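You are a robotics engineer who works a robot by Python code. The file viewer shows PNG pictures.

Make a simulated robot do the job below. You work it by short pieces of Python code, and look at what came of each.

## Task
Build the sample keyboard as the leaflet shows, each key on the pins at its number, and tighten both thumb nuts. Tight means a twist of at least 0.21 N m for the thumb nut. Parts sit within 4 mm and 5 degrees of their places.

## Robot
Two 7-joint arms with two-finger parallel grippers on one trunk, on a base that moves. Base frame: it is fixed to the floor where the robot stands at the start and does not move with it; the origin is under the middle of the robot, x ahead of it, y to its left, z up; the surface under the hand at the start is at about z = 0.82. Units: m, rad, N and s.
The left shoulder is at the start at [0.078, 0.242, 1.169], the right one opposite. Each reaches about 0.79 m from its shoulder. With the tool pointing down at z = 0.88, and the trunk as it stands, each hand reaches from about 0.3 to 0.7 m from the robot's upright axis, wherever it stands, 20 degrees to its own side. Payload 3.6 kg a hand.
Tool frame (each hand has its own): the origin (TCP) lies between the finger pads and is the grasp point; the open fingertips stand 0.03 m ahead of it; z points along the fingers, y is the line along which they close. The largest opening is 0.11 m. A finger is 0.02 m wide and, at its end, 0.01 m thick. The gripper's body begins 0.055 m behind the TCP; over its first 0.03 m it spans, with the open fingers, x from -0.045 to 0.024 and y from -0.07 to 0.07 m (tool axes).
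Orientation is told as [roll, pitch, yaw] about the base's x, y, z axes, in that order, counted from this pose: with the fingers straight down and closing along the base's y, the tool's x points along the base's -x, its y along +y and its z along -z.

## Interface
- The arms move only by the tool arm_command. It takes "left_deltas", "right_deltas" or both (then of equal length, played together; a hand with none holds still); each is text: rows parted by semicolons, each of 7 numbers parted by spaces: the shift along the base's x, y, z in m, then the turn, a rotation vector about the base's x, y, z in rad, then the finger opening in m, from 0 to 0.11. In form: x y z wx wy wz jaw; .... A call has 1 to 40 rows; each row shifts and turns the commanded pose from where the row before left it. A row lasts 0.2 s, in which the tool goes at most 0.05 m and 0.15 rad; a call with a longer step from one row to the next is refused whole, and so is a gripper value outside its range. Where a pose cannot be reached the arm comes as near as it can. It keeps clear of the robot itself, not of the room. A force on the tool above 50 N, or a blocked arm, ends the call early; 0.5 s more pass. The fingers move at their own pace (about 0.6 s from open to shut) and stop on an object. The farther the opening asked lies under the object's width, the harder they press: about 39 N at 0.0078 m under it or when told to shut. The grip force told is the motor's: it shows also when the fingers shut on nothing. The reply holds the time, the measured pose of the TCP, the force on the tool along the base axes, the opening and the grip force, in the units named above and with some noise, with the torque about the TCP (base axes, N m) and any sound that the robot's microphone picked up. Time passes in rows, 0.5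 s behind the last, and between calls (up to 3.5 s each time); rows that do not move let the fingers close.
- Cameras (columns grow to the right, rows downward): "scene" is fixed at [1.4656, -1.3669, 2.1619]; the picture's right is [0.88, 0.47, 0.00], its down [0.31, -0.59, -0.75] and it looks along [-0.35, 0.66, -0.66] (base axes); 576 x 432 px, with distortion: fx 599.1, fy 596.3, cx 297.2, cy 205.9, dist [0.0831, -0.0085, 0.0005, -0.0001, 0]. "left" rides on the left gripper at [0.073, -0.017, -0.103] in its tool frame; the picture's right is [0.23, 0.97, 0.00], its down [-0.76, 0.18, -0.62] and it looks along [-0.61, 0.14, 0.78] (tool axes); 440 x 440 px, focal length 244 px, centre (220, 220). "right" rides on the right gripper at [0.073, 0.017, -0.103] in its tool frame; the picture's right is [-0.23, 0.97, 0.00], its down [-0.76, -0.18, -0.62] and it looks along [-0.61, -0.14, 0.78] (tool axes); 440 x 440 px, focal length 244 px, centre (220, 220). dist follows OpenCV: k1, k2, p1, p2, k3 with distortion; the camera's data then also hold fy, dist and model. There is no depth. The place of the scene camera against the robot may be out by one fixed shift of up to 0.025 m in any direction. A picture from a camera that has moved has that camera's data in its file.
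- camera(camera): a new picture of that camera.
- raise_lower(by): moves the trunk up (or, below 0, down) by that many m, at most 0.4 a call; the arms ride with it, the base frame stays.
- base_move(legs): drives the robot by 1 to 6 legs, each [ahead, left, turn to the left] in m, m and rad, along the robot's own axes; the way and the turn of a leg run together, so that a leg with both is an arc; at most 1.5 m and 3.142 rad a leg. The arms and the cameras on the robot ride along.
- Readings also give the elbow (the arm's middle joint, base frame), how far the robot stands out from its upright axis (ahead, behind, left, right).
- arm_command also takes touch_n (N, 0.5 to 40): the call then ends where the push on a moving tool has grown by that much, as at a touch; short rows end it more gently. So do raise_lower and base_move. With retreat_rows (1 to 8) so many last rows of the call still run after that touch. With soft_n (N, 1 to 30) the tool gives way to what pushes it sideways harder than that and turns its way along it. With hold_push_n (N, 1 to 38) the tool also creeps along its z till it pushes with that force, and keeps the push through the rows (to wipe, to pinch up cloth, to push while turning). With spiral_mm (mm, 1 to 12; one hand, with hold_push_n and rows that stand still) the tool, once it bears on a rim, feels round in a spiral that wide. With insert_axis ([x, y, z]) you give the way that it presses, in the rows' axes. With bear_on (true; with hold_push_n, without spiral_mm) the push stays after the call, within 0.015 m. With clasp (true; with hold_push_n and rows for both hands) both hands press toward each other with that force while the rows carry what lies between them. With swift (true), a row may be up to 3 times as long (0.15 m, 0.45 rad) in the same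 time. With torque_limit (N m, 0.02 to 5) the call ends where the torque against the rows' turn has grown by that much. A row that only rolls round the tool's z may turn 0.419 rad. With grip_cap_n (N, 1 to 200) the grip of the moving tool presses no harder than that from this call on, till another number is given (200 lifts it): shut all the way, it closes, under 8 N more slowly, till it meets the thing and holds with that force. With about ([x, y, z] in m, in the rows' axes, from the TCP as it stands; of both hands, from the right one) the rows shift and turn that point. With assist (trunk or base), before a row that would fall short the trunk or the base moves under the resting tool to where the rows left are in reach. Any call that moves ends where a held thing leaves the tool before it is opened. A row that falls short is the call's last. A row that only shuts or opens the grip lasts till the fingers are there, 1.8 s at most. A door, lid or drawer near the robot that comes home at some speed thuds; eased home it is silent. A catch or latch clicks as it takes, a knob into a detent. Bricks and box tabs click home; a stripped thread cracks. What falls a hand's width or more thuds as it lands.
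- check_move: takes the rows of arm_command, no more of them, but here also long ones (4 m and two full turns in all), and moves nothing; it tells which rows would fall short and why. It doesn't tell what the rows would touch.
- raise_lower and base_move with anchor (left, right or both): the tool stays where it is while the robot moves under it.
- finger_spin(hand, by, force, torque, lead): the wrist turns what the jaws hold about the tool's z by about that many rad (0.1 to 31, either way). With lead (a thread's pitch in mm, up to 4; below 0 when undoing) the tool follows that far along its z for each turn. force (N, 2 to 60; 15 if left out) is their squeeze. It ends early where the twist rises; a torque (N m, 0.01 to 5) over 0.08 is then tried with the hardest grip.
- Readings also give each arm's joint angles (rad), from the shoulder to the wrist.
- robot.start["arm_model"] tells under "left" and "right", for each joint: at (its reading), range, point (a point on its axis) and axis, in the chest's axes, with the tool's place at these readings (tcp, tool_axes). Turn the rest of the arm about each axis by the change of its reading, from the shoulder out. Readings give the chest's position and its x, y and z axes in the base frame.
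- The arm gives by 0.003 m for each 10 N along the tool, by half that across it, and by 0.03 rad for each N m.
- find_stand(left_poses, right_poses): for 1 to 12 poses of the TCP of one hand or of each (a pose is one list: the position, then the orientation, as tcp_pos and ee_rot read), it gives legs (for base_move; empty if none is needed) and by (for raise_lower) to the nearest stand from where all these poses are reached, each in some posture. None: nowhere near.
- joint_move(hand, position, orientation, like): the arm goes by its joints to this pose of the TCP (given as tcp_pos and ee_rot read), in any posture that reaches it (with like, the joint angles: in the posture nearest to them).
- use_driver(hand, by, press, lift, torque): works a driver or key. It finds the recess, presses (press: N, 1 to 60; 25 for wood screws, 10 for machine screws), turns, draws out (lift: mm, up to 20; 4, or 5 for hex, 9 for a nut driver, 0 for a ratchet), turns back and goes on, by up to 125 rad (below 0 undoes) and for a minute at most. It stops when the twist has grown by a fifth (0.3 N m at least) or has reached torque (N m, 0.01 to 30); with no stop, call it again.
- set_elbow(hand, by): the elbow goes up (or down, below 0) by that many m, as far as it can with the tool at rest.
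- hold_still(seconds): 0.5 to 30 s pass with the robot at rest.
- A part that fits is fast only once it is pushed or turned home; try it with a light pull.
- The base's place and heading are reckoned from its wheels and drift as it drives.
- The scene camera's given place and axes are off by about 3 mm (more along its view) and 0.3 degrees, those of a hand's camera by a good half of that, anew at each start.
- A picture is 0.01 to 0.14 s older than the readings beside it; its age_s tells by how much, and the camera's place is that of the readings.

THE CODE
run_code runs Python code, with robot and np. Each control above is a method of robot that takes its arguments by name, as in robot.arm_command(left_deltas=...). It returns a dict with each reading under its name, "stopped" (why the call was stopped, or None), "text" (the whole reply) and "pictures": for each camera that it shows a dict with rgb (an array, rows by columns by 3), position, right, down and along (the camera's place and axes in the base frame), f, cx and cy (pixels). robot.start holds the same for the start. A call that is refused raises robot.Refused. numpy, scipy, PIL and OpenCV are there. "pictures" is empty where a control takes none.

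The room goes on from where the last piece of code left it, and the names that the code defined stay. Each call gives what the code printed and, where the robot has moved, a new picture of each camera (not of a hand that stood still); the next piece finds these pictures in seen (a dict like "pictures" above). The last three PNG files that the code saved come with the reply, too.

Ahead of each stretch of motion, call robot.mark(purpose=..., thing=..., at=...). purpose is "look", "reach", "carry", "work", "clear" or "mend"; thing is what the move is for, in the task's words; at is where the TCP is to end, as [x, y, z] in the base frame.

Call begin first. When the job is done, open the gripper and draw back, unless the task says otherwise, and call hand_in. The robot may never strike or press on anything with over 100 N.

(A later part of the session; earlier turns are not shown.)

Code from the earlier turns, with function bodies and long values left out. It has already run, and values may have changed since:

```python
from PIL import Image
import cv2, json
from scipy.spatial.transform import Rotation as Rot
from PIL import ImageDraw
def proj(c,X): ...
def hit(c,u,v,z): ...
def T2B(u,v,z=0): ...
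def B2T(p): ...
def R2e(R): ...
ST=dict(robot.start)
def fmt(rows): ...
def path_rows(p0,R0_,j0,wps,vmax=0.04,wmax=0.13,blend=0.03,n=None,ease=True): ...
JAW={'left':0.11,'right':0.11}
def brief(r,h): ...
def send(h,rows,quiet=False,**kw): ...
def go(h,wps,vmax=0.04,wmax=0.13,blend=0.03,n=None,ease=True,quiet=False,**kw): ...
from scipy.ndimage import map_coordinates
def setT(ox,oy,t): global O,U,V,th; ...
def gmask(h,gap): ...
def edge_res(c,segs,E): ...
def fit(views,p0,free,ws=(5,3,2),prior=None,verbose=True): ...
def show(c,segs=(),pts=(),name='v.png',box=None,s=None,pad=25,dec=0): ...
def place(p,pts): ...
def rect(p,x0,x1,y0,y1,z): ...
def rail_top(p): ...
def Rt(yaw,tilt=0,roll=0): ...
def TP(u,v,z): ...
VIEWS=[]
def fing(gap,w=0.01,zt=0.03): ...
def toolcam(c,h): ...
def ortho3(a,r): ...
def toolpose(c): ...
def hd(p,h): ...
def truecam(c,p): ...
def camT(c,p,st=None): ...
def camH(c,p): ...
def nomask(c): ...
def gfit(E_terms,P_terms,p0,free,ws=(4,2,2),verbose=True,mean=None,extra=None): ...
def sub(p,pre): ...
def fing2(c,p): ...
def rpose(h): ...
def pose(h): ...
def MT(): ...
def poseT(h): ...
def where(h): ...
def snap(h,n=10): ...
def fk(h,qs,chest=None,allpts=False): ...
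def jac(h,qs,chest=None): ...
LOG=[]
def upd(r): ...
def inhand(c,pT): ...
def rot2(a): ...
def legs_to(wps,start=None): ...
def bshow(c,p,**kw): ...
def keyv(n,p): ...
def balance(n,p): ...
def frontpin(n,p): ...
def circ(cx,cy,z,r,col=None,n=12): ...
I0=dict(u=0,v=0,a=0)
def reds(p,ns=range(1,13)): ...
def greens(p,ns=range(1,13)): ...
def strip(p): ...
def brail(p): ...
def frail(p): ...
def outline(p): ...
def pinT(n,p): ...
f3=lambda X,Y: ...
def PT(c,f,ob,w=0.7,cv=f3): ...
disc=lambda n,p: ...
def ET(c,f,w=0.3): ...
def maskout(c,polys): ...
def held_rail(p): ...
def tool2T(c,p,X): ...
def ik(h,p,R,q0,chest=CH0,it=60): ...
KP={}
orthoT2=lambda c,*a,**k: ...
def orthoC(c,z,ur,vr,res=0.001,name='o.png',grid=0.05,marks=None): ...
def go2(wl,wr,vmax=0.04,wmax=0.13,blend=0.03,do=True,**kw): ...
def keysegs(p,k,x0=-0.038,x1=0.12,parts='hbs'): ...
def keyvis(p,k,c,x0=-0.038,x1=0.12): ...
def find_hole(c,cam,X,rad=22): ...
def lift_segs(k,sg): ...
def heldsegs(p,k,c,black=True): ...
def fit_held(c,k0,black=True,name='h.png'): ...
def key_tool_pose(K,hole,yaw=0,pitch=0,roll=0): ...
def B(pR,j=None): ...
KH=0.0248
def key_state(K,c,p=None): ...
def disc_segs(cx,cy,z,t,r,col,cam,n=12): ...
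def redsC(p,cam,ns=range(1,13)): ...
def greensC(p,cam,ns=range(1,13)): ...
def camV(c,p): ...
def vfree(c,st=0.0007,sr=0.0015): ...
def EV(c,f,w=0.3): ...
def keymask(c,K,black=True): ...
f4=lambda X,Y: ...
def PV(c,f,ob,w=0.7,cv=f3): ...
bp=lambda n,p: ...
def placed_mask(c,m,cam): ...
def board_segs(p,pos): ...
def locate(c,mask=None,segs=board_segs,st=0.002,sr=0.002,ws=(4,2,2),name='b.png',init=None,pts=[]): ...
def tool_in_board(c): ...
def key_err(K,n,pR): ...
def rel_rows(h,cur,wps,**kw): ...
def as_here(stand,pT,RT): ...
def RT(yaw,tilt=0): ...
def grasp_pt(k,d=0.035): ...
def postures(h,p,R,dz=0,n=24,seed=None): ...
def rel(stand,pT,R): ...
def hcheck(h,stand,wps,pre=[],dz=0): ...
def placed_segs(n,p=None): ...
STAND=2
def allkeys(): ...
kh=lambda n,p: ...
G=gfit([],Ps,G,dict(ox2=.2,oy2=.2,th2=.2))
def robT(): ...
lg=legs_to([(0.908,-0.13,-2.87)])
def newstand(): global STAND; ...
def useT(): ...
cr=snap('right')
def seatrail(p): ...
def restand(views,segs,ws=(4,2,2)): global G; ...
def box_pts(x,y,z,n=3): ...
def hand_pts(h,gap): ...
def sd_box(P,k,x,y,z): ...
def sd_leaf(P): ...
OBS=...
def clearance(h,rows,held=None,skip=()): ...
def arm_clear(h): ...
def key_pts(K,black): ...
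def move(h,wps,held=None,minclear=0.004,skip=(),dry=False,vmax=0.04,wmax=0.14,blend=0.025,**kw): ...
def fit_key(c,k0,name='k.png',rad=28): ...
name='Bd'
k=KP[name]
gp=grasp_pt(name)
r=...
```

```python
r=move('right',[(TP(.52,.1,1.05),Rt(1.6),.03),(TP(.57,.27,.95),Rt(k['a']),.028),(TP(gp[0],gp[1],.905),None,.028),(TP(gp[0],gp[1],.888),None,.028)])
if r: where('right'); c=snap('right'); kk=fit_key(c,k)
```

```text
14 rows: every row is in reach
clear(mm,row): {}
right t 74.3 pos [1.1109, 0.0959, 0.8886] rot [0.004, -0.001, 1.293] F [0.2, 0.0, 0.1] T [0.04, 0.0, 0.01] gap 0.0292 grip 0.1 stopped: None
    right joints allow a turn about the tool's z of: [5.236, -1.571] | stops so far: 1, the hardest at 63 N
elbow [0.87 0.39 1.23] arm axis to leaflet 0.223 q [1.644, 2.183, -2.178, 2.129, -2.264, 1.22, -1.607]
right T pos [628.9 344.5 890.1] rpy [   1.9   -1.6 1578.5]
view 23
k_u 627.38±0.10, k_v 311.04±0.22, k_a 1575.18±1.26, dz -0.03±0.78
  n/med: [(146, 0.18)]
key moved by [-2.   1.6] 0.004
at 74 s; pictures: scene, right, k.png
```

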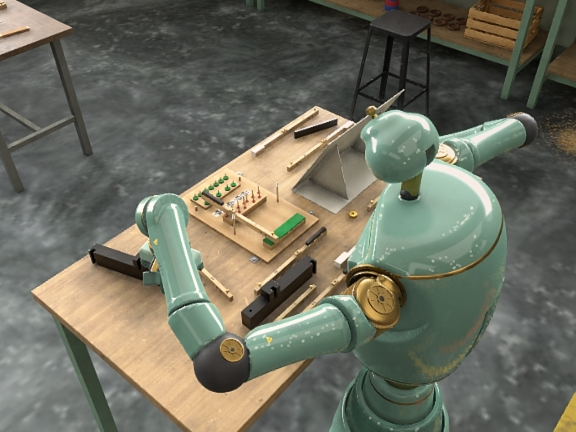

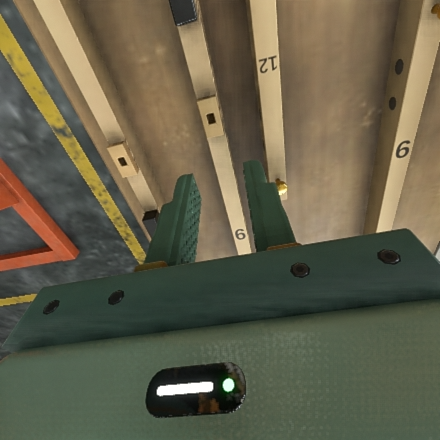

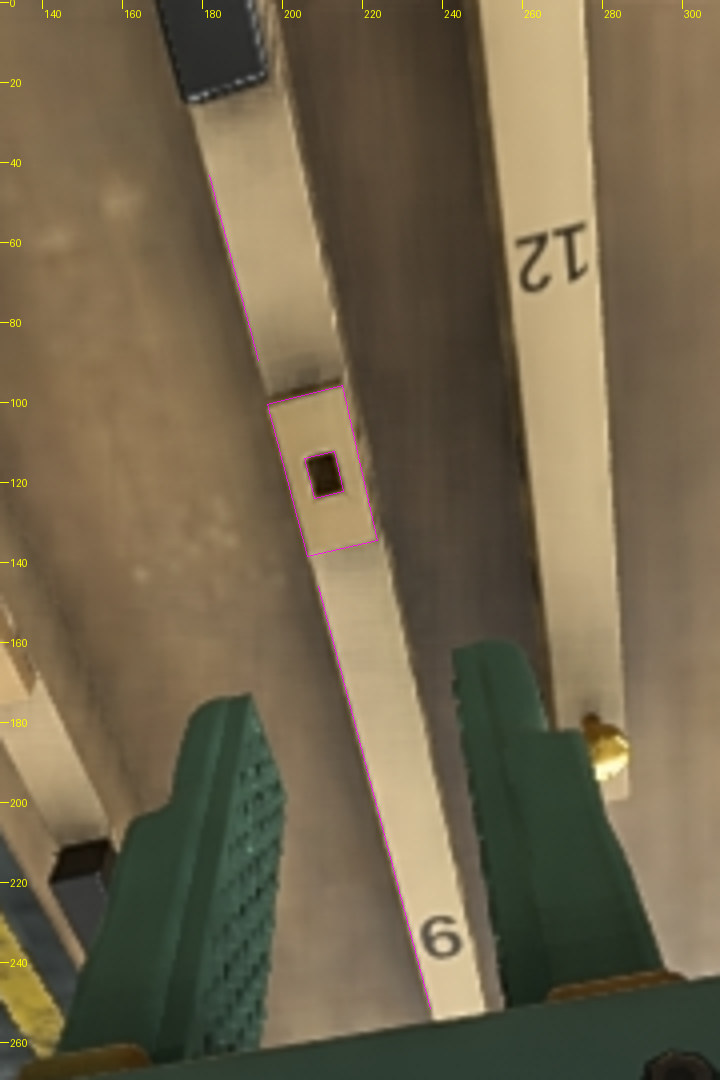

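```python
def grasp_key(kk,d=0.035,z=0.857,jaw=0.021,black=True,h='right'):
    gp=place(kk,[(d,0,0)])[0]
    r=go(h,[(TP(gp[0],gp[1],.874),Rt(kk['a']),jaw),(TP(gp[0],gp[1],z),None,jaw)],vmax=0.008,blend=0.002,ease=False,touch_n=5)
    where(h)
    if r['stopped']: return None
    send(h,[[0,0,0,0,0,0,0.0]]); c=snap(h); pg,Rg=poseT(h)
    e=R2e(Rot.from_euler('z',-kk['a']).as_matrix()@Rg)
    K=fit_held(c,dict(x=d,y=0,z=pg[2]-G['kbz']+.0005,r=0,p=-e[1],a=0),black); K['a']=0.; return K
def hover_pose(K,n,up=.005,pitch=0): return key_tool_pose(K,[*balance(n,G),G['pz']+up+KH],pitch=pitch)
def at_hover(K,n,black=True,h='right',segs=board_segs):
    where(h); c=snap(h); K2=fit_held(c,K,black); locate(c,keymask(c,K),segs=segs); cur=tool_in_board(c); key_err(K,n,cur); return cur,K2
n=9
K=grasp_key(kk)
if K:
    hv=hover_pose(K,n); pg,_=poseT('right')
    robot.mark(purpose='carry',thing='black key 9',at=T2B(*(hv[0]-[0,0,.036])).tolist())
    r=move('right',[(TP(pg[0],pg[1],.90),None,0),(TP(.55,.22,.945),None,0),(TP(.50,.07,.97),Rt(1.3),0),(TP(.33,-.02,.975),Rt(.15),0),(TP(*hv[0][:2],.96),B(hv)[1],0),B(hv,0)],held=key_pts(K,True),skip=('pins',))
    if r: cur,K2=at_hover(K,n)
```

```text
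right t 76.6 pos [1.1091, 0.0962, 0.8571] rot [0.0, 0.0, 1.283] F [0.1, -0.4, 0.4] T [-0.02, 0.01, -0.02] gap 0.0214 grip 0.0 stopped: None
    right joints allow a turn about the tool's z of: [5.061, -1.745] | stops so far: 1, the hardest at 63 N
right T pos [627.9 345.4 856.4] rpy [  -0.1    0.2 1569.1]
right t 77.6 pos [1.1089, 0.0963, 0.8569] rot [0.0, 0.0, 1.285] F [0.5, 0.9, 1.8] T [-0.33, 0.04, 0.15] gap 0.0112 grip 39.4 stopped: None
    right joints allow a turn about the tool's z of: [5.061, -1.745] | stops so far: 1, the hardest at 63 N
view 24
h_x 34.34±0.18, h_y -0.56±0.09, h_z 13.08±0.51, h_a 7.34±2.21
  n/med: [(125, 0.2)]
21 rows: every row is in reach
clear(mm,row): {'hand-leaf': (43, 8), 'hand-studR': (37, 21), 'held-C2': (31, 8), 'held-studR': (26, 14)}
right t 82.3 pos [0.6398, -0.1605, 0.9275] rot [-0.001, 0.005, -0.285] F [-0.4, -0.6, -0.3] T [0.0, 0.02, 0.01] gap 0.0112 grip 39.3 stopped: None
    right joints allow a turn about the tool's z of: [2.793, -3.142] | stops so far: 1, the hardest at 63 N
elbow [0.48 0.12 1.2 ] arm axis to leaflet 0.14 q [1.529, 0.468, -1.784, 0.902, -1.941, 1.511, 0.267]
right T pos [248.8 -34.8 929.8] rpy [-3.2  5.5  1.2]
view 25
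h_x 34.54±0.18, h_y -0.52±0.10, h_z 13.59±0.52, h_a 5.28±2.19
  n/med: [(125, 0.21)]
V25tx 1.24±0.31, V25ty 1.39±0.27, V25tz -1.95±0.19, V25rx -0.12±1.28, V25ry -0.12±1.69, V25rz -2.68±1.07
  n/med: [(316, 0.22)]
slot bottom off pin [-0.9   0.96] z 890.1 | front off [-0.9   1.14] z 890.8 | rpy [-3.3  5.3 -1.5]
at 82 s; pictures: scene, right, h.png, b.png
```

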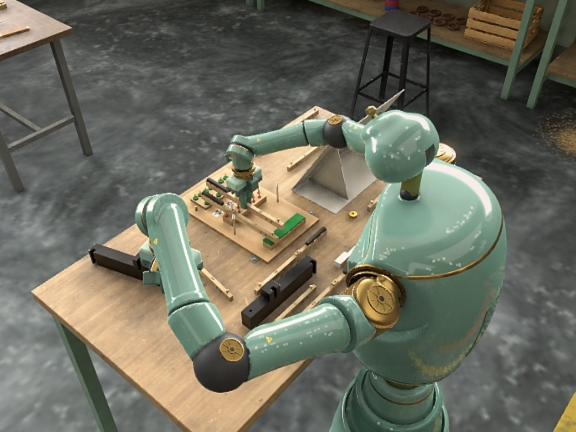

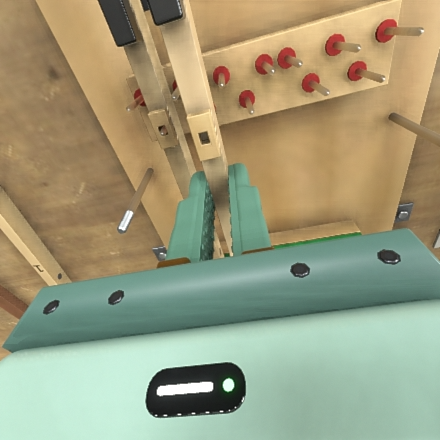

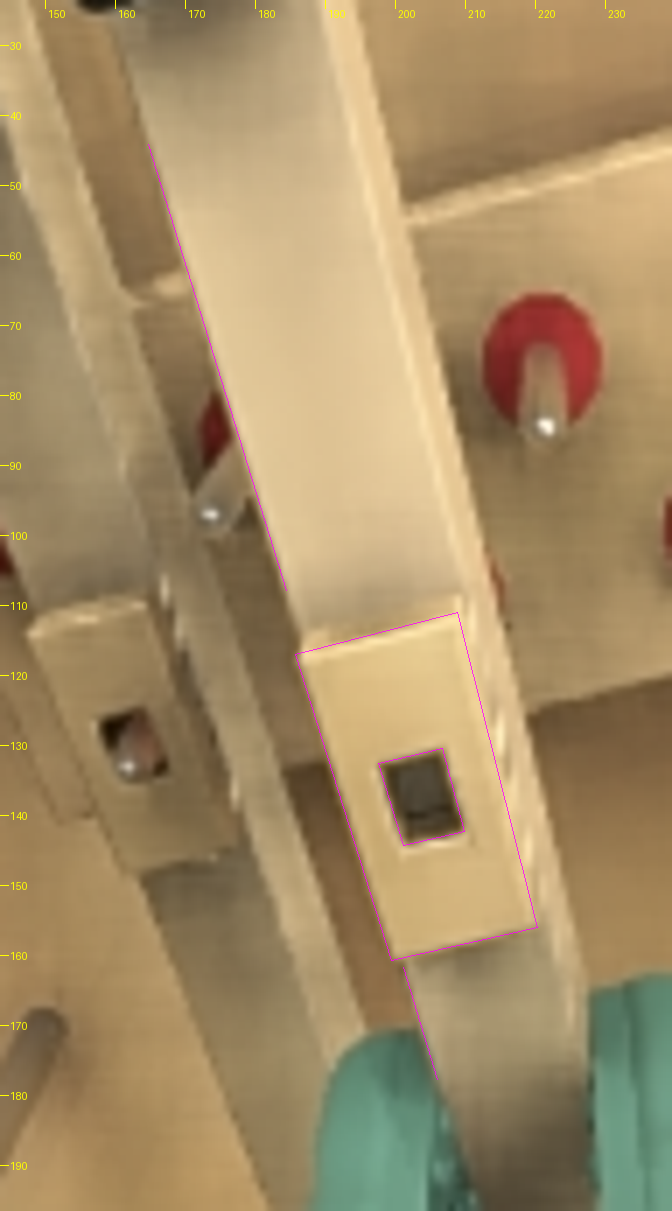

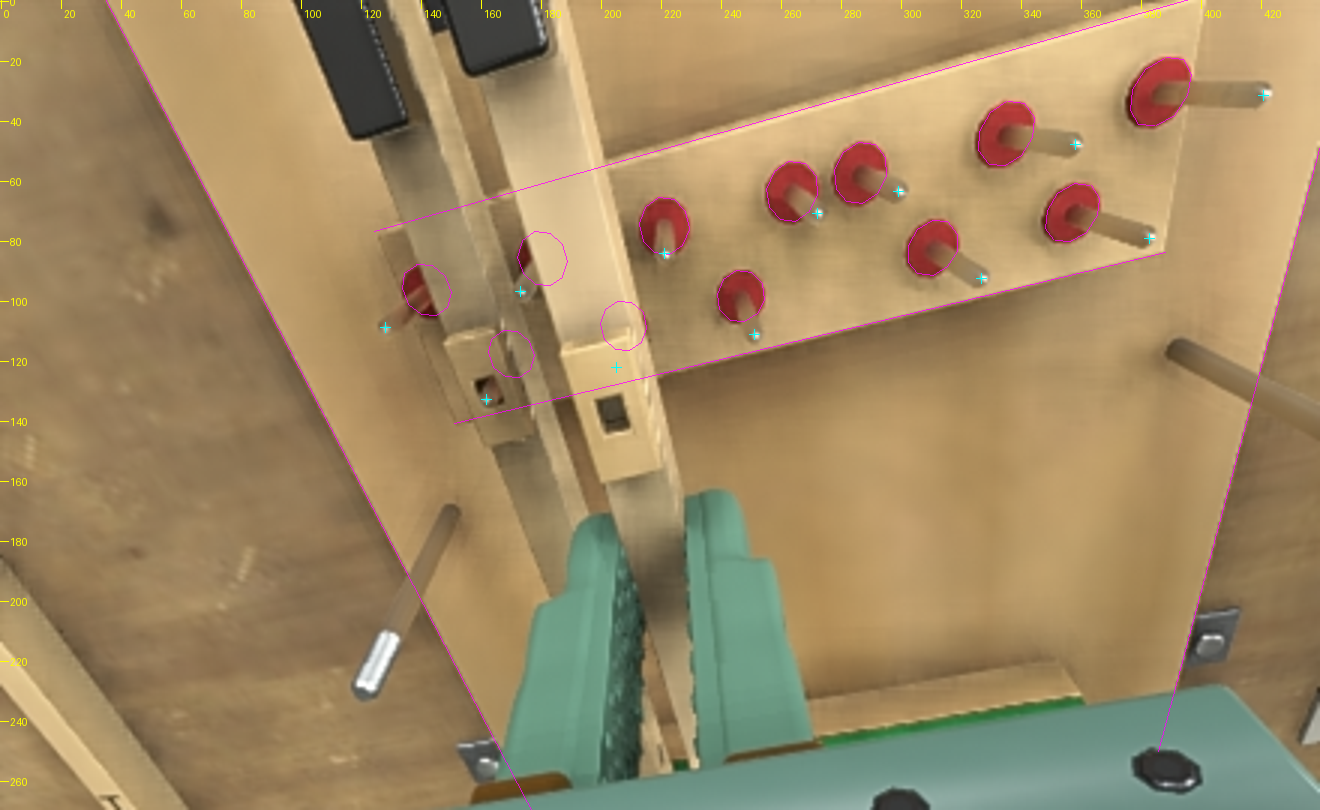

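```python
def heldsegs(p,k,c,black=True):
    pp={**p,'kbz':0,'kz1':p['kz1']-p['kbz']}; s=-1 if c['hand']=='right' else 1; y=s*(p['kw']/2+k.get('e',0)); z=pp['kz1']; d=k['x']
    sg=keysegs(pp,I0,parts='hb')+[((-0.039 if black else -0.022,y,z),(-0.014,y,z)),((0.014,y,z),(d-0.012,y,z)),((d+0.024,y,z),(d+0.048,y,z))]
    return lift_segs(k,sg)
def fit_held(c,k0,black=True,name='h.png'):
    cam=nomask(camH(c,G)); u,v,sc=find_hole(c,cam,[k0['x'],k0['y'],k0['z']],15); X=hit(cam,u,v,k0['z'])
    p={**G,**{'h_'+a:b for a,b in k0.items()},'h_e':0.}; m=dict(p); m['h_a']=0.002
    if np.hypot(X[0]-k0['x'],X[1]-k0['y'])>0.0008: p['h_x'],p['h_y']=X[0],X[1]
    p=gfit([(lambda p:cam,lambda p:heldsegs(p,sub(p,'h_'),c,black),0.4)],[],p,dict(h_x=.01,h_y=.003,h_z=.0004,h_a=.005,h_e=.0005),ws=(1.5,1.5),mean=m)
    k=sub(p,'h_')
    if name: show(cam,heldsegs(G,k,c,black),name=name,pad=15,s=5)
    return k
for i in(12,13,14): fit_held(VIEWS[i],dict(x=.0356,y=-.0005,z=.014,r=0,p=0,a=0.002),name=None)
Ka=fit_held(VIEWS[24],K,name='a.png'); Kb=fit_held(VIEWS[25],K)
```

```text
h_x 35.54±0.13, h_y -0.65±0.07, h_z 14.05±0.35, h_a 2.41±1.44, h_e 0.16±0.07
  n/med: [(141, 0.08)]
h_x 35.67±0.13, h_y -0.41±0.09, h_z 14.43±0.36, h_a -0.21±1.82, h_e -0.00±0.10
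  n/med: [(139, 0.34)]
h_x 35.64±0.13, h_y -0.40±0.09, h_z 14.53±0.36, h_a 2.44±1.87, h_e 0.08±0.10
  n/med: [(141, 0.36)]
h_x 34.28±0.14, h_y -0.50±0.07, h_z 13.26±0.35, h_a 6.22±1.45, h_e 0.19±0.08
  n/med: [(136, 0.08)]
h_x 34.65±0.14, h_y -0.34±0.08, h_z 13.25±0.36, h_a 5.89±1.49, h_e 0.15±0.08
  n/med: [(133, 0.14)]
at 82 s; pictures: a.png, h.png
```

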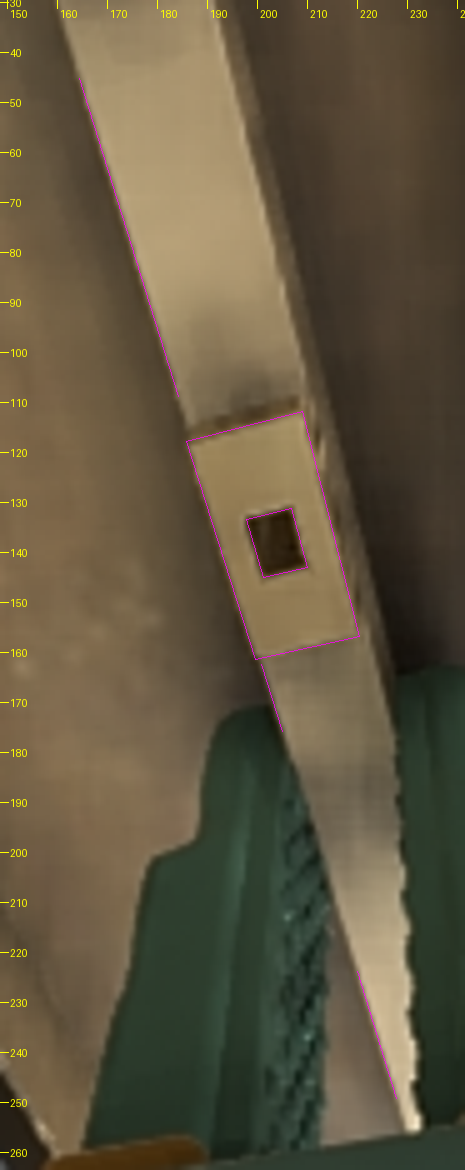

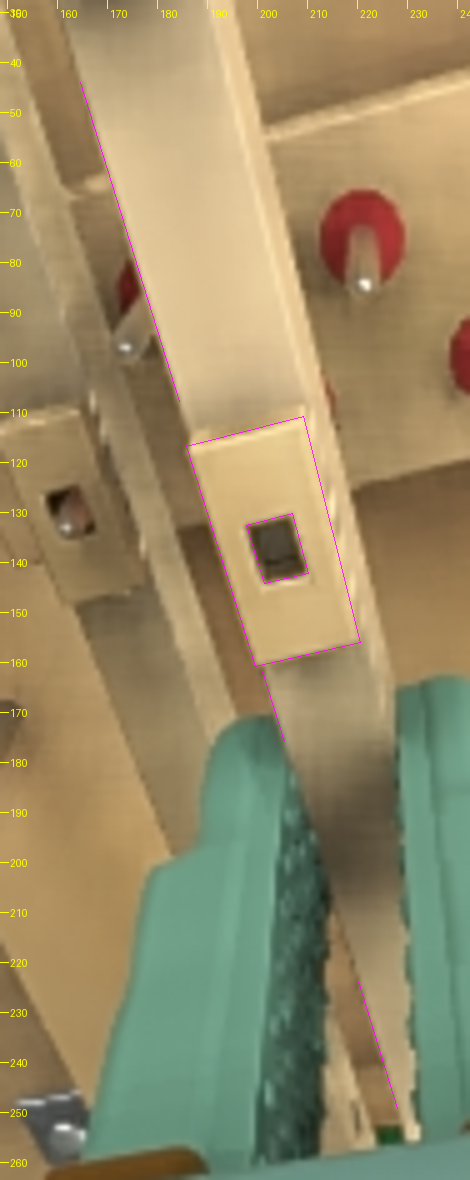

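```python
def avgK(*Ks): return {k_:float(np.mean([k[k_] for k in Ks])) for k_ in Ks[0]}
def insert1(K,n,cur,depth=.012,pitch=0,h='right',black=True,segs=board_segs):
    w1=key_tool_pose(K,[*balance(n,G),G['pz']+.003+KH],pitch=pitch); w2=key_tool_pose(K,[*balance(n,G),G['pz']-depth+KH],pitch=pitch)
    r=send(h,rel_rows(h,cur,[(*w1,0)],n=1)+rel_rows(h,w1,[(*w2,0)],vmax=0.004,ease=False),touch_n=3)
    c=snap(h); K3=fit_held(c,K,black,name='h.png'); locate(c,keymask(c,K),segs=segs); cur=tool_in_board(c); key_err(K,n,cur); return r,cur,K3
def insert2(K,n,cur,zb,pitch=0,h='right',black=True,segs=board_segs,gain=0.7):
    w=key_tool_pose(K,[*balance(n,G),zb+KH],pitch=pitch)
    dR=Rot.from_matrix(w[1]@cur[1].T).as_rotvec()*gain; R2=Rot.from_rotvec(dR).as_matrix()@cur[1]; dp=w[0]-cur[0]
    w1=(cur[0]+[dp[0]*gain,dp[1]*gain,-.003],R2); w2=(np.r_[w1[0][:2],w[0][2]],R2)
    r=send(h,rel_rows(h,cur,[(*w1,0)],n=1)+rel_rows(h,w1,[(*w2,0)],vmax=0.004,ease=False),touch_n=3)
    c=snap(h); locate(c,keymask(c,K),segs=segs); cur=tool_in_board(c); key_err(K,n,cur)
    show(nomask(camH(c,G)),heldsegs(G,K,c,black),name='h.png',box=(120,0,300,260),s=4); return r,cur
K=avgK(Ka,Kb); key_err(K,9,cur)
r,cur,K3=insert1(K,9,cur)
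if not r['stopped'] and abs(K3['x']-K['x'])<.001: r,cur=insert2(K,9,cur,G['rz_'])
```

```text
slot bottom off pin [-1.02  1.09] z 890.0 | front off [-1.03  0.54] z 890.6 | rpy [-3.3  5.3  4.6]
right t 83.6 pos [0.6386, -0.1631, 0.9226] rot [0.006, -0.006, -0.289] F [0.4, 0.2, 0.2] T [0.04, -0.04, -0.02] gap 0.0112 grip 39.5 stopped: stopped in row 4 (right hand): the force on the tool changed by as much as was asked; the commanded pose now lies on the row's line, as far along as the tool got
    right joints allow a turn about the tool's z of: [2.793, -3.142] | stops so far: 1, the hardest at 63 N | stopped in row 4 (right hand): the force on the tool changed by as much as was asked; the commanded pose now lies on the row's line, as far along as the tool got
view 26
h_x 34.61±0.14, h_y -0.36±0.08, h_z 13.37±0.36, h_a 5.70±1.48, h_e 0.14±0.08
  n/med: [(134, 0.13)]
V26tx 1.44±0.30, V26ty 1.26±0.26, V26tz -0.64±0.18, V26rx 0.06±1.27, V26ry -0.68±1.68, V26rz -2.35±1.04
  n/med: [(310, 0.19)]
slot bottom off pin [ 0.1  -0.61] z 883.7 | front off [ 0.1  -0.88] z 883.1 | rpy [ 4.2 -5.   2.2]
at 84 s; pictures: scene, right, h.png, b.png
```

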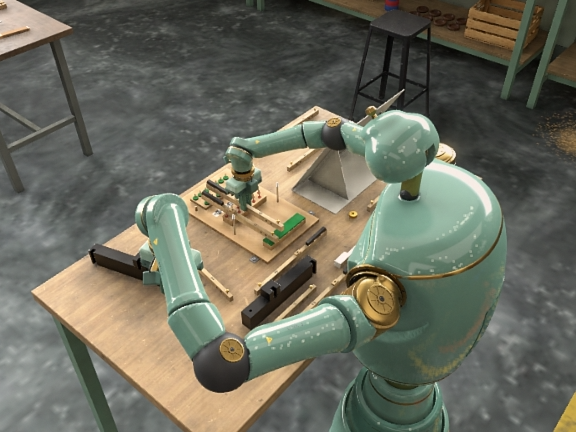

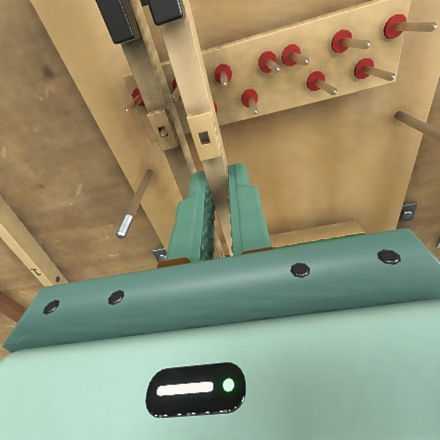

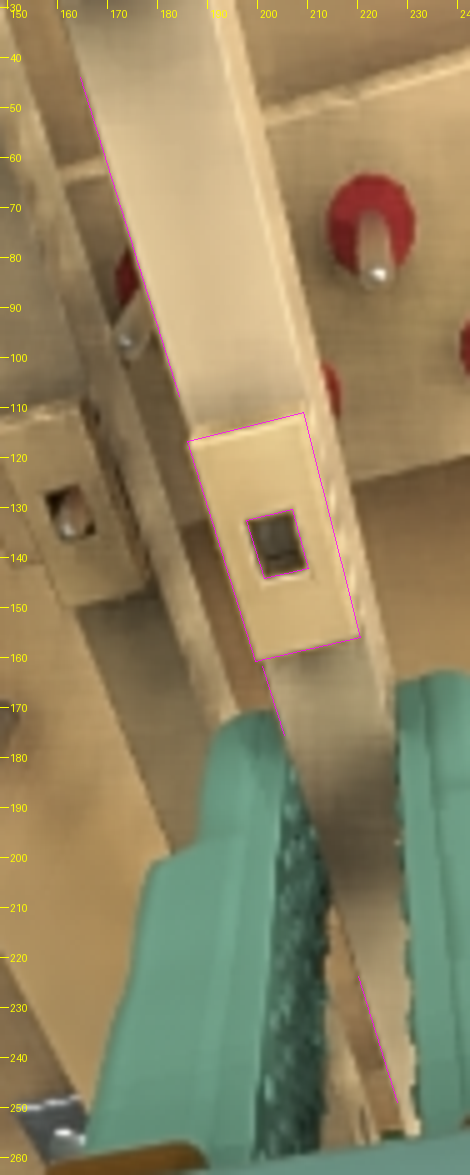

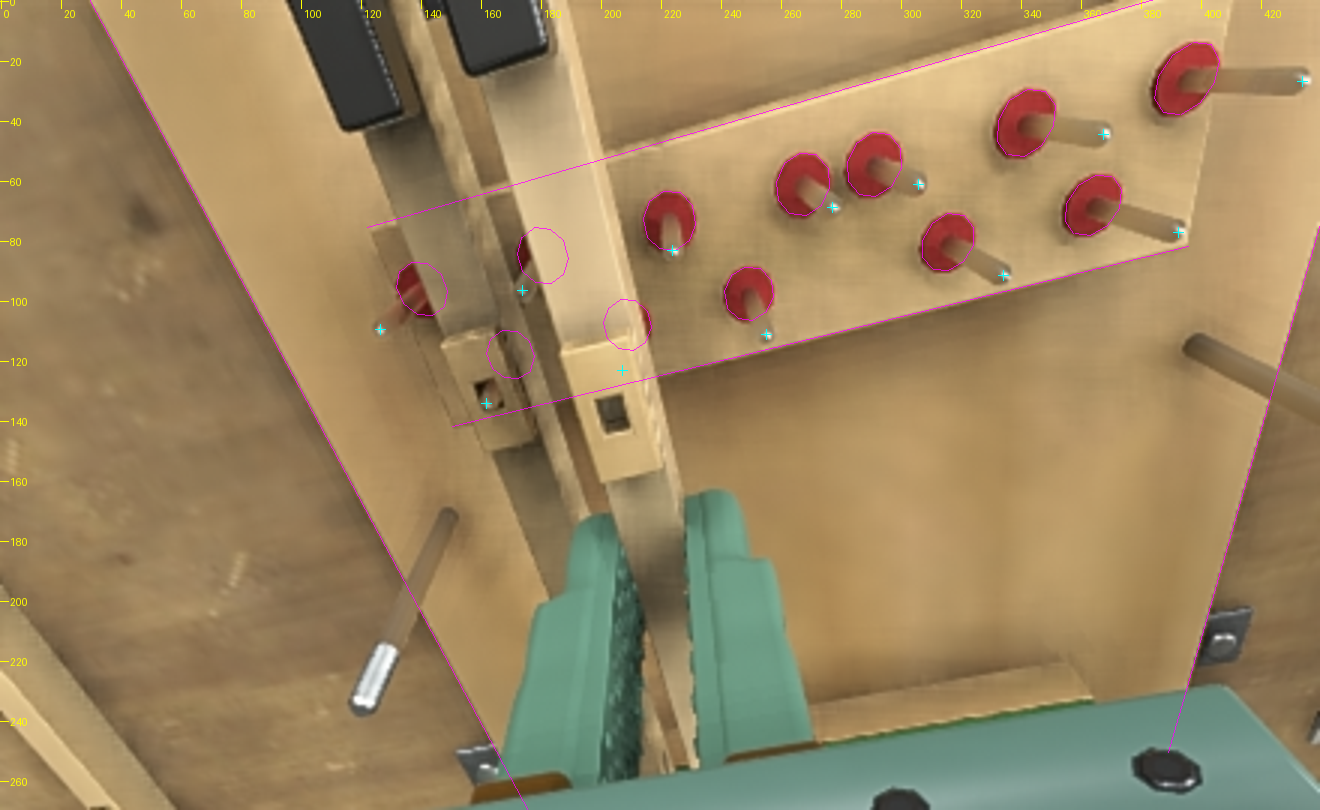

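```python
def insert2(K,n,cur,zb,pitch=0,h='right',black=True,segs=board_segs,gain=0.7,first=-.003,tn=3):
    w=key_tool_pose(K,[*balance(n,G),zb+KH],pitch=pitch)
    dR=Rot.from_matrix(w[1]@cur[1].T).as_rotvec()*gain; R2=Rot.from_rotvec(dR).as_matrix()@cur[1]; dp=w[0]-cur[0]
    w1=(cur[0]+[dp[0]*gain,dp[1]*gain,first],R2); w2=(np.r_[w1[0][:2],w[0][2]],R2)
    r=send(h,rel_rows(h,cur,[(*w1,0)],n=1)+rel_rows(h,w1,[(*w2,0)],vmax=0.004,ease=False),touch_n=tn)
    c=snap(h); locate(c,keymask(c,K),segs=segs); cur=tool_in_board(c); key_err(K,n,cur)
    show(nomask(camH(c,G)),heldsegs(G,K,c,black),name='h.png',box=(120,0,300,260),s=4); return r,cur
r,cur=insert2(K,9,cur,.872,gain=0.85,first=0,tn=4)
if not r['stopped']: r,cur=insert2(K,9,cur,G['rz_'],gain=0.6)
```

```text
right t 84.7 pos [0.6395, -0.1621, 0.9224] rot [0.001, 0.001, -0.297] F [0.2, 0.0, -1.3] T [0.02, 0.01, -0.01] gap 0.0112 grip 39.3 stopped: stopped in row 3 (right hand): the force on the tool changed by as much as was asked; the commanded pose now lies on the row's line, as far along as the tool got
    right joints allow a turn about the tool's z of: [2.793, -3.142] | stops so far: 1, the hardest at 63 N | stopped in row 3 (right hand): the force on the tool changed by as much as was asked; the commanded pose now lies on the row's line, as far along as the tool got
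view 27
V27tx 1.27±0.30, V27ty 1.41±0.26, V27tz -0.84±0.19, V27rx -1.85±1.28, V27ry 0.30±1.69, V27rz -1.70±1.07
  n/med: [(313, 0.22)]
slot bottom off pin [-0.41  0.02] z 884.5 | front off [-0.4   0.75] z 884.8 | rpy [-0.4  2.9 -6. ]
at 85 s; pictures: scene, b.png, h.png
```

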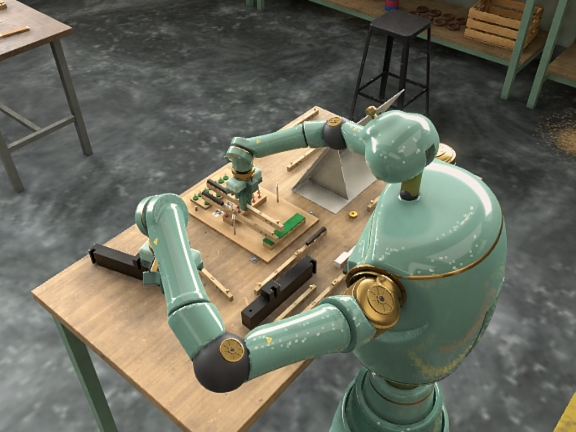

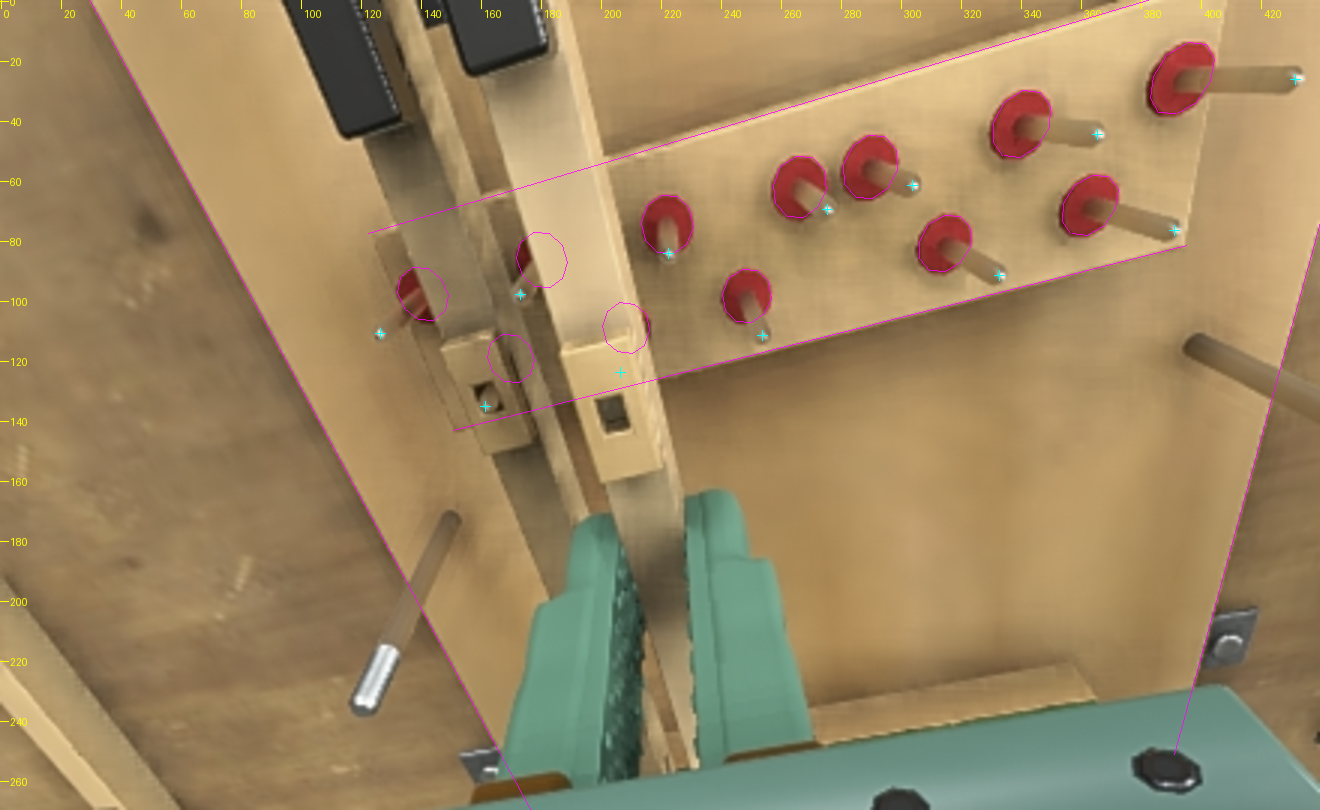

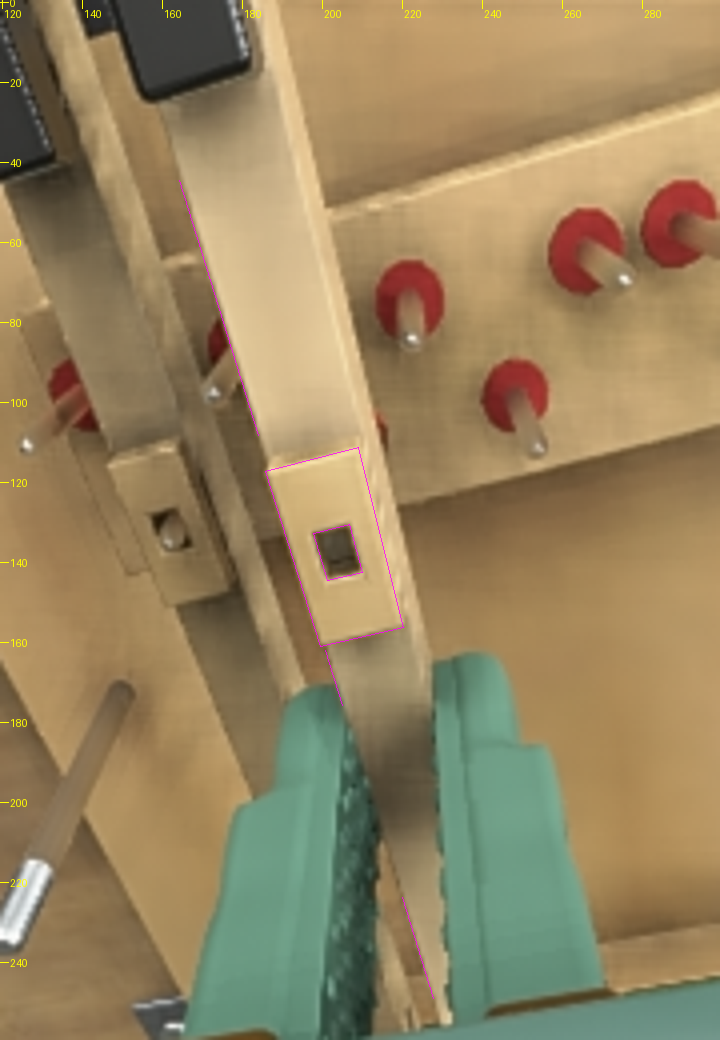

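```python
def side_profile(c,K,x=(-0.035,-0.016)):
    cam=camH(c,G); ys=np.arange(-.009,.011,.0001); out=[]
    for xx in np.linspace(*x,15):
        P_=np.array([s[0] for s in lift_segs(K,[((xx,y,-0.005),)*2 for y in ys])]); uv=proj(cam,P_)
        out.append(map_coordinates(c['flt'].mean(2),[uv[:,1],uv[:,0]],order=3))
    return ys,np.mean(out,0)
K11=dict(x=.0356,y=-.0005,z=.014,r=0,p=0,a=0.002)
im=Image.new('RGB',(1200,700),'white'); d=ImageDraw.Draw(im)
for i,Kx,col in((12,K11,'red'),(13,K11,'orange'),(14,K11,'magenta'),(24,K,'blue'),(25,K,'green'),(27,K,'black')):
    ys,pr=side_profile(VIEWS[i],Kx); d.line([((y+.009)*60000,700-v*2.8) for y,v in zip(ys,pr)],fill=col)
for y in range(-9,11): d.line([((y+9)*60,0),((y+9)*60,700)],fill=(220,220,220)); d.text(((y+9)*60+2,2),str(y),fill='black')
im.save('a.png')
cam=camH(VIEWS[27],G); b=lift_segs(K,[((-.025,.00575,-KH),)*2])[0][0]; print('bottom edge expected at',(hit(cam,*proj(cam,b)[0],K['z']+.005)[1]-K['y']+.025*K['a'])*1000)
print([(l['right_wrist_force'],l['right_torque']) for l in LOG[-2:]]); print(LOG[-1]['text'][-400:])
```

```text
bottom edge expected at 7.332725945533537
[([0.4, 0.2, 0.2], [0.04, -0.04, -0.02]), ([0.2, 0.0, -1.3], [0.02, 0.01, -0.01])]
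g: [1.2416, -0.4352, 3.128]
stands out: [0.699, 0.308, 0.569, 0.422]
chest position: [1.206, -0.4371, 1.249]
chest axes: [[-0.9951, 0.0161, -0.0979], [-0.0162, -0.9999, 0.0], [-0.0979, 0.0016, 0.9952]]
stops so far: 1, the hardest at 63 N
stopped in row 3 (right hand): the force on the tool changed by as much as was asked; the commanded pose now lies on the row's line, as far along as the tool got
at 85 s; pictures: a.png
```

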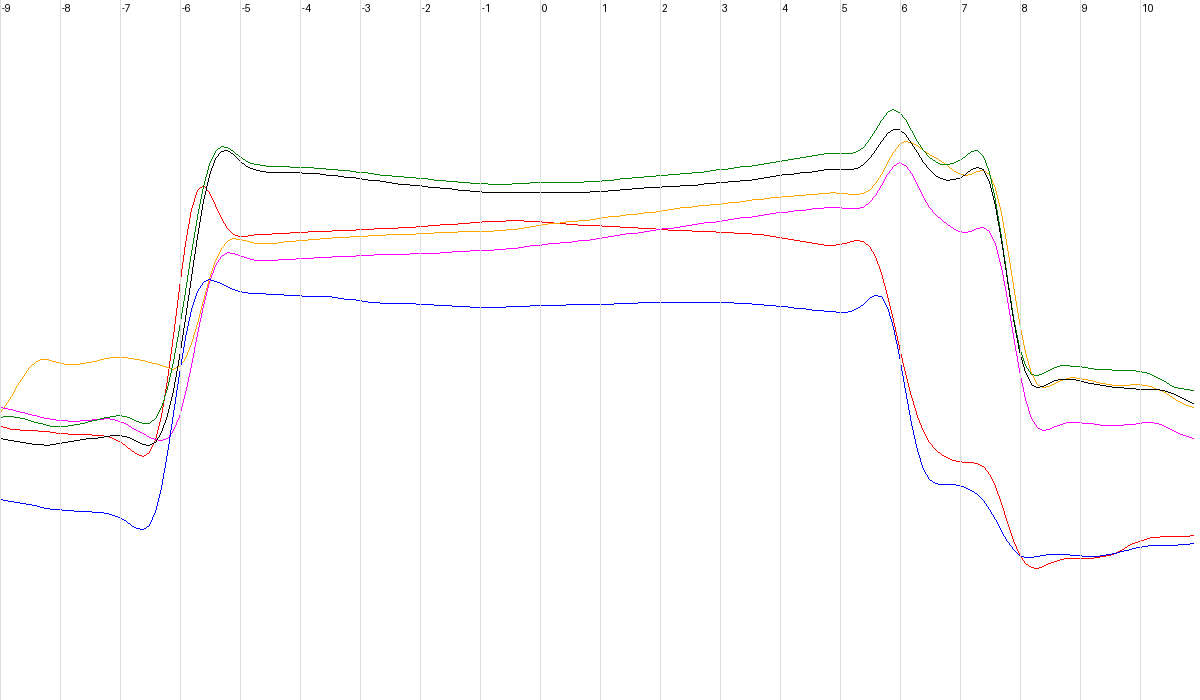

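```python
def look(K,n,h='right',black=True,segs=board_segs):
    c=snap(h); K3=fit_held(c,K,black,name='h.png'); locate(c,keymask(c,K),segs=segs); cur=tool_in_board(c); key_err(K,n,cur)
    print('force in frame axes',(MT()@np.array(ST[h+'_mean force'])).round(1),'torque',(MT()@np.array(ST[h+'_torque'])).round(2)); return cur,K3
r=send('right',[[0,0,-.0015,0,0,0,0]]*2+[[0]*7]*3)
cur,K3=look(K,9)
```

```text
right t 85.7 pos [0.6396, -0.163, 0.9201] rot [0.001, -0.003, -0.298] F [2.0, -0.1, -1.1] T [-0.04, -0.09, 0.02] gap 0.0112 grip 39.3 stopped: None
    right joints allow a turn about the tool's z of: [2.793, -3.142] | stops so far: 1, the hardest at 63 N
view 28
h_x 34.60±0.14, h_y -0.35±0.08, h_z 13.38±0.36, h_a 5.25±1.50, h_e 0.14±0.08
  n/med: [(130, 0.14)]
V28tx 1.79±0.29, V28ty 0.46±0.26, V28tz -1.01±0.18, V28rx -1.50±1.28, V28ry -0.10±1.67, V28rz -1.33±1.07
  n/med: [(297, 0.19)]
slot bottom off pin [-0.   -0.54] z 880.7 | front off [0.   0.28] z 880.7 | rpy [-0.  -0.1 -6.8]
force in frame axes [2.2 0.3 0.1] torque [-0.01 -0.1   0.02]
at 86 s; pictures: scene, right, h.png, b.png
```

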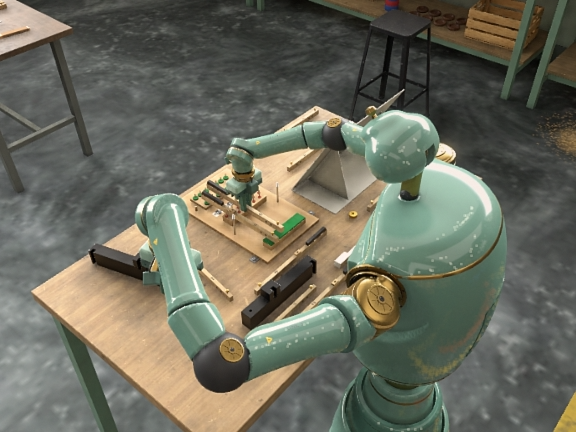

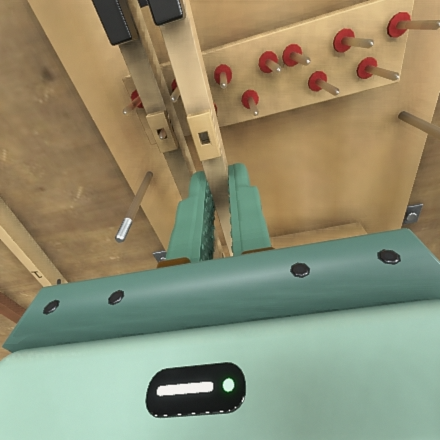

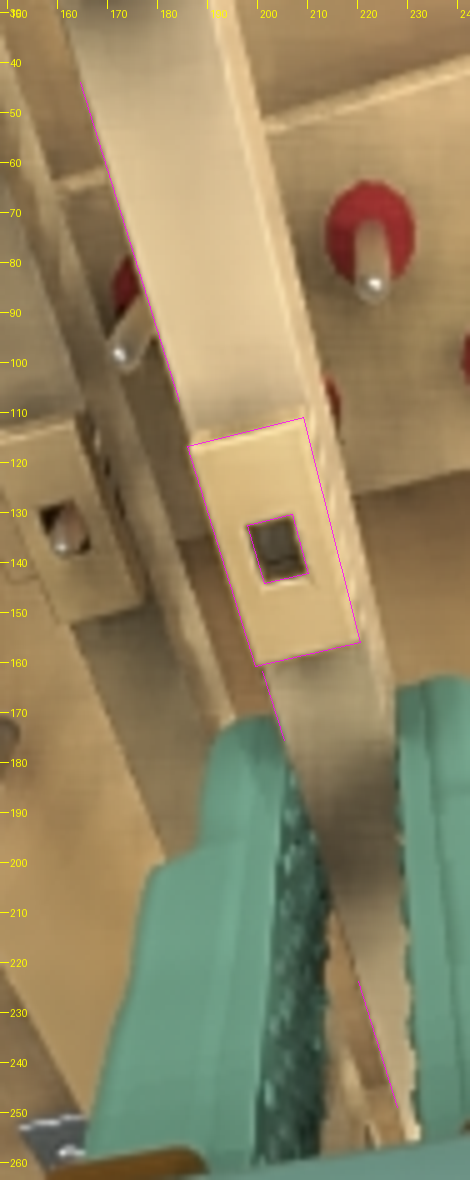

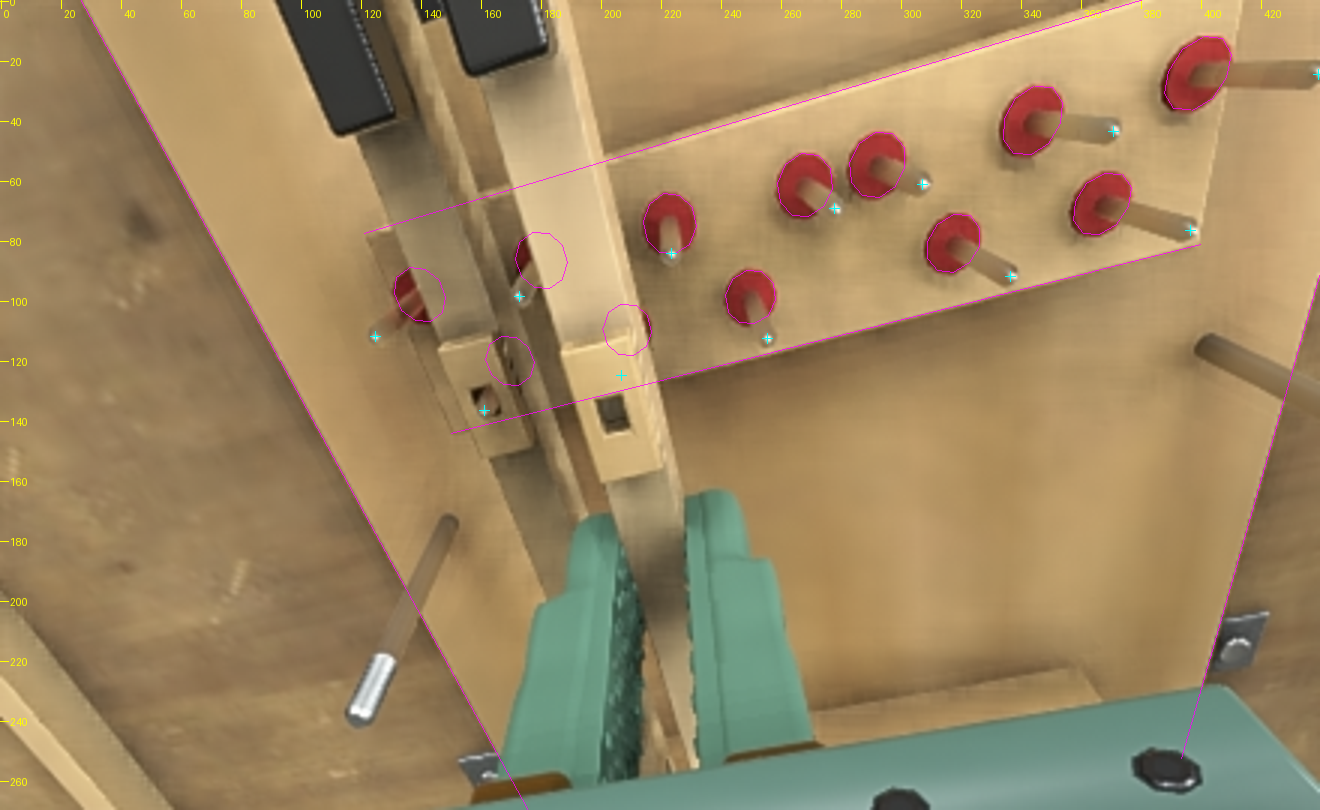

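```python
BIAS=np.array([.0005,-.0003])
def insert2(K,n,cur,zb,pitch=0,h='right',black=True,segs=board_segs,gain=0.7,first=-.003,tn=5):
    w=key_tool_pose(K,[*(balance(n,G)+BIAS),zb+KH],pitch=pitch)
    dR=Rot.from_matrix(w[1]@cur[1].T).as_rotvec()*gain; R2=Rot.from_rotvec(dR).as_matrix()@cur[1]; dp=w[0]-cur[0]
    w1=(cur[0]+[dp[0]*gain,dp[1]*gain,first],R2); w2=(np.r_[w1[0][:2],w[0][2]],R2)
    r=send(h,rel_rows(h,cur,[(*w1,0)],n=1)+rel_rows(h,w1,[(*w2,0)],vmax=0.004,ease=False),touch_n=tn)
    c=snap(h); locate(c,keymask(c,K),segs=segs); cur=tool_in_board(c); key_err(K,n,cur)
    print('force in frame axes',(MT()@np.array(ST[h+'_wrist_force'])).round(1),'torque',(MT()@np.array(ST[h+'_torque'])).round(2))
    show(nomask(camH(c,G)),heldsegs(G,K,c,black),name='h.png',box=(120,0,300,260),s=4); return r,cur
r,cur=insert2(K,9,cur,G['rz_'],gain=0.8)
```

```text
right t 87.5 pos [0.639, -0.1621, 0.8951] rot [-0.001, -0.004, -0.287] F [0.2, 0.0, -0.5] T [0.0, -0.03, 0.03] gap 0.0112 grip 39.0 stopped: None
    right joints allow a turn about the tool's z of: [2.793, -3.142] | stops so far: 1, the hardest at 63 N
view 29
V29tx -0.13±0.25, V29ty 0.31±0.23, V29tz -0.66±0.15, V29rx -1.31±1.26, V29ry 0.51±1.72, V29rz -3.04±0.99
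  n/med: [(336, 0.25)]
slot bottom off pin [ 0.05 -0.44] z 856.4 | front off [ 0.05 -0.7 ] z 856.1 | rpy [-0.7 -2.5  2.2]
force in frame axes [ 0.2  0.1 -0.5] torque [ 0.01 -0.03  0.03]
at 87 s; pictures: scene, right, b.png, h.png
```

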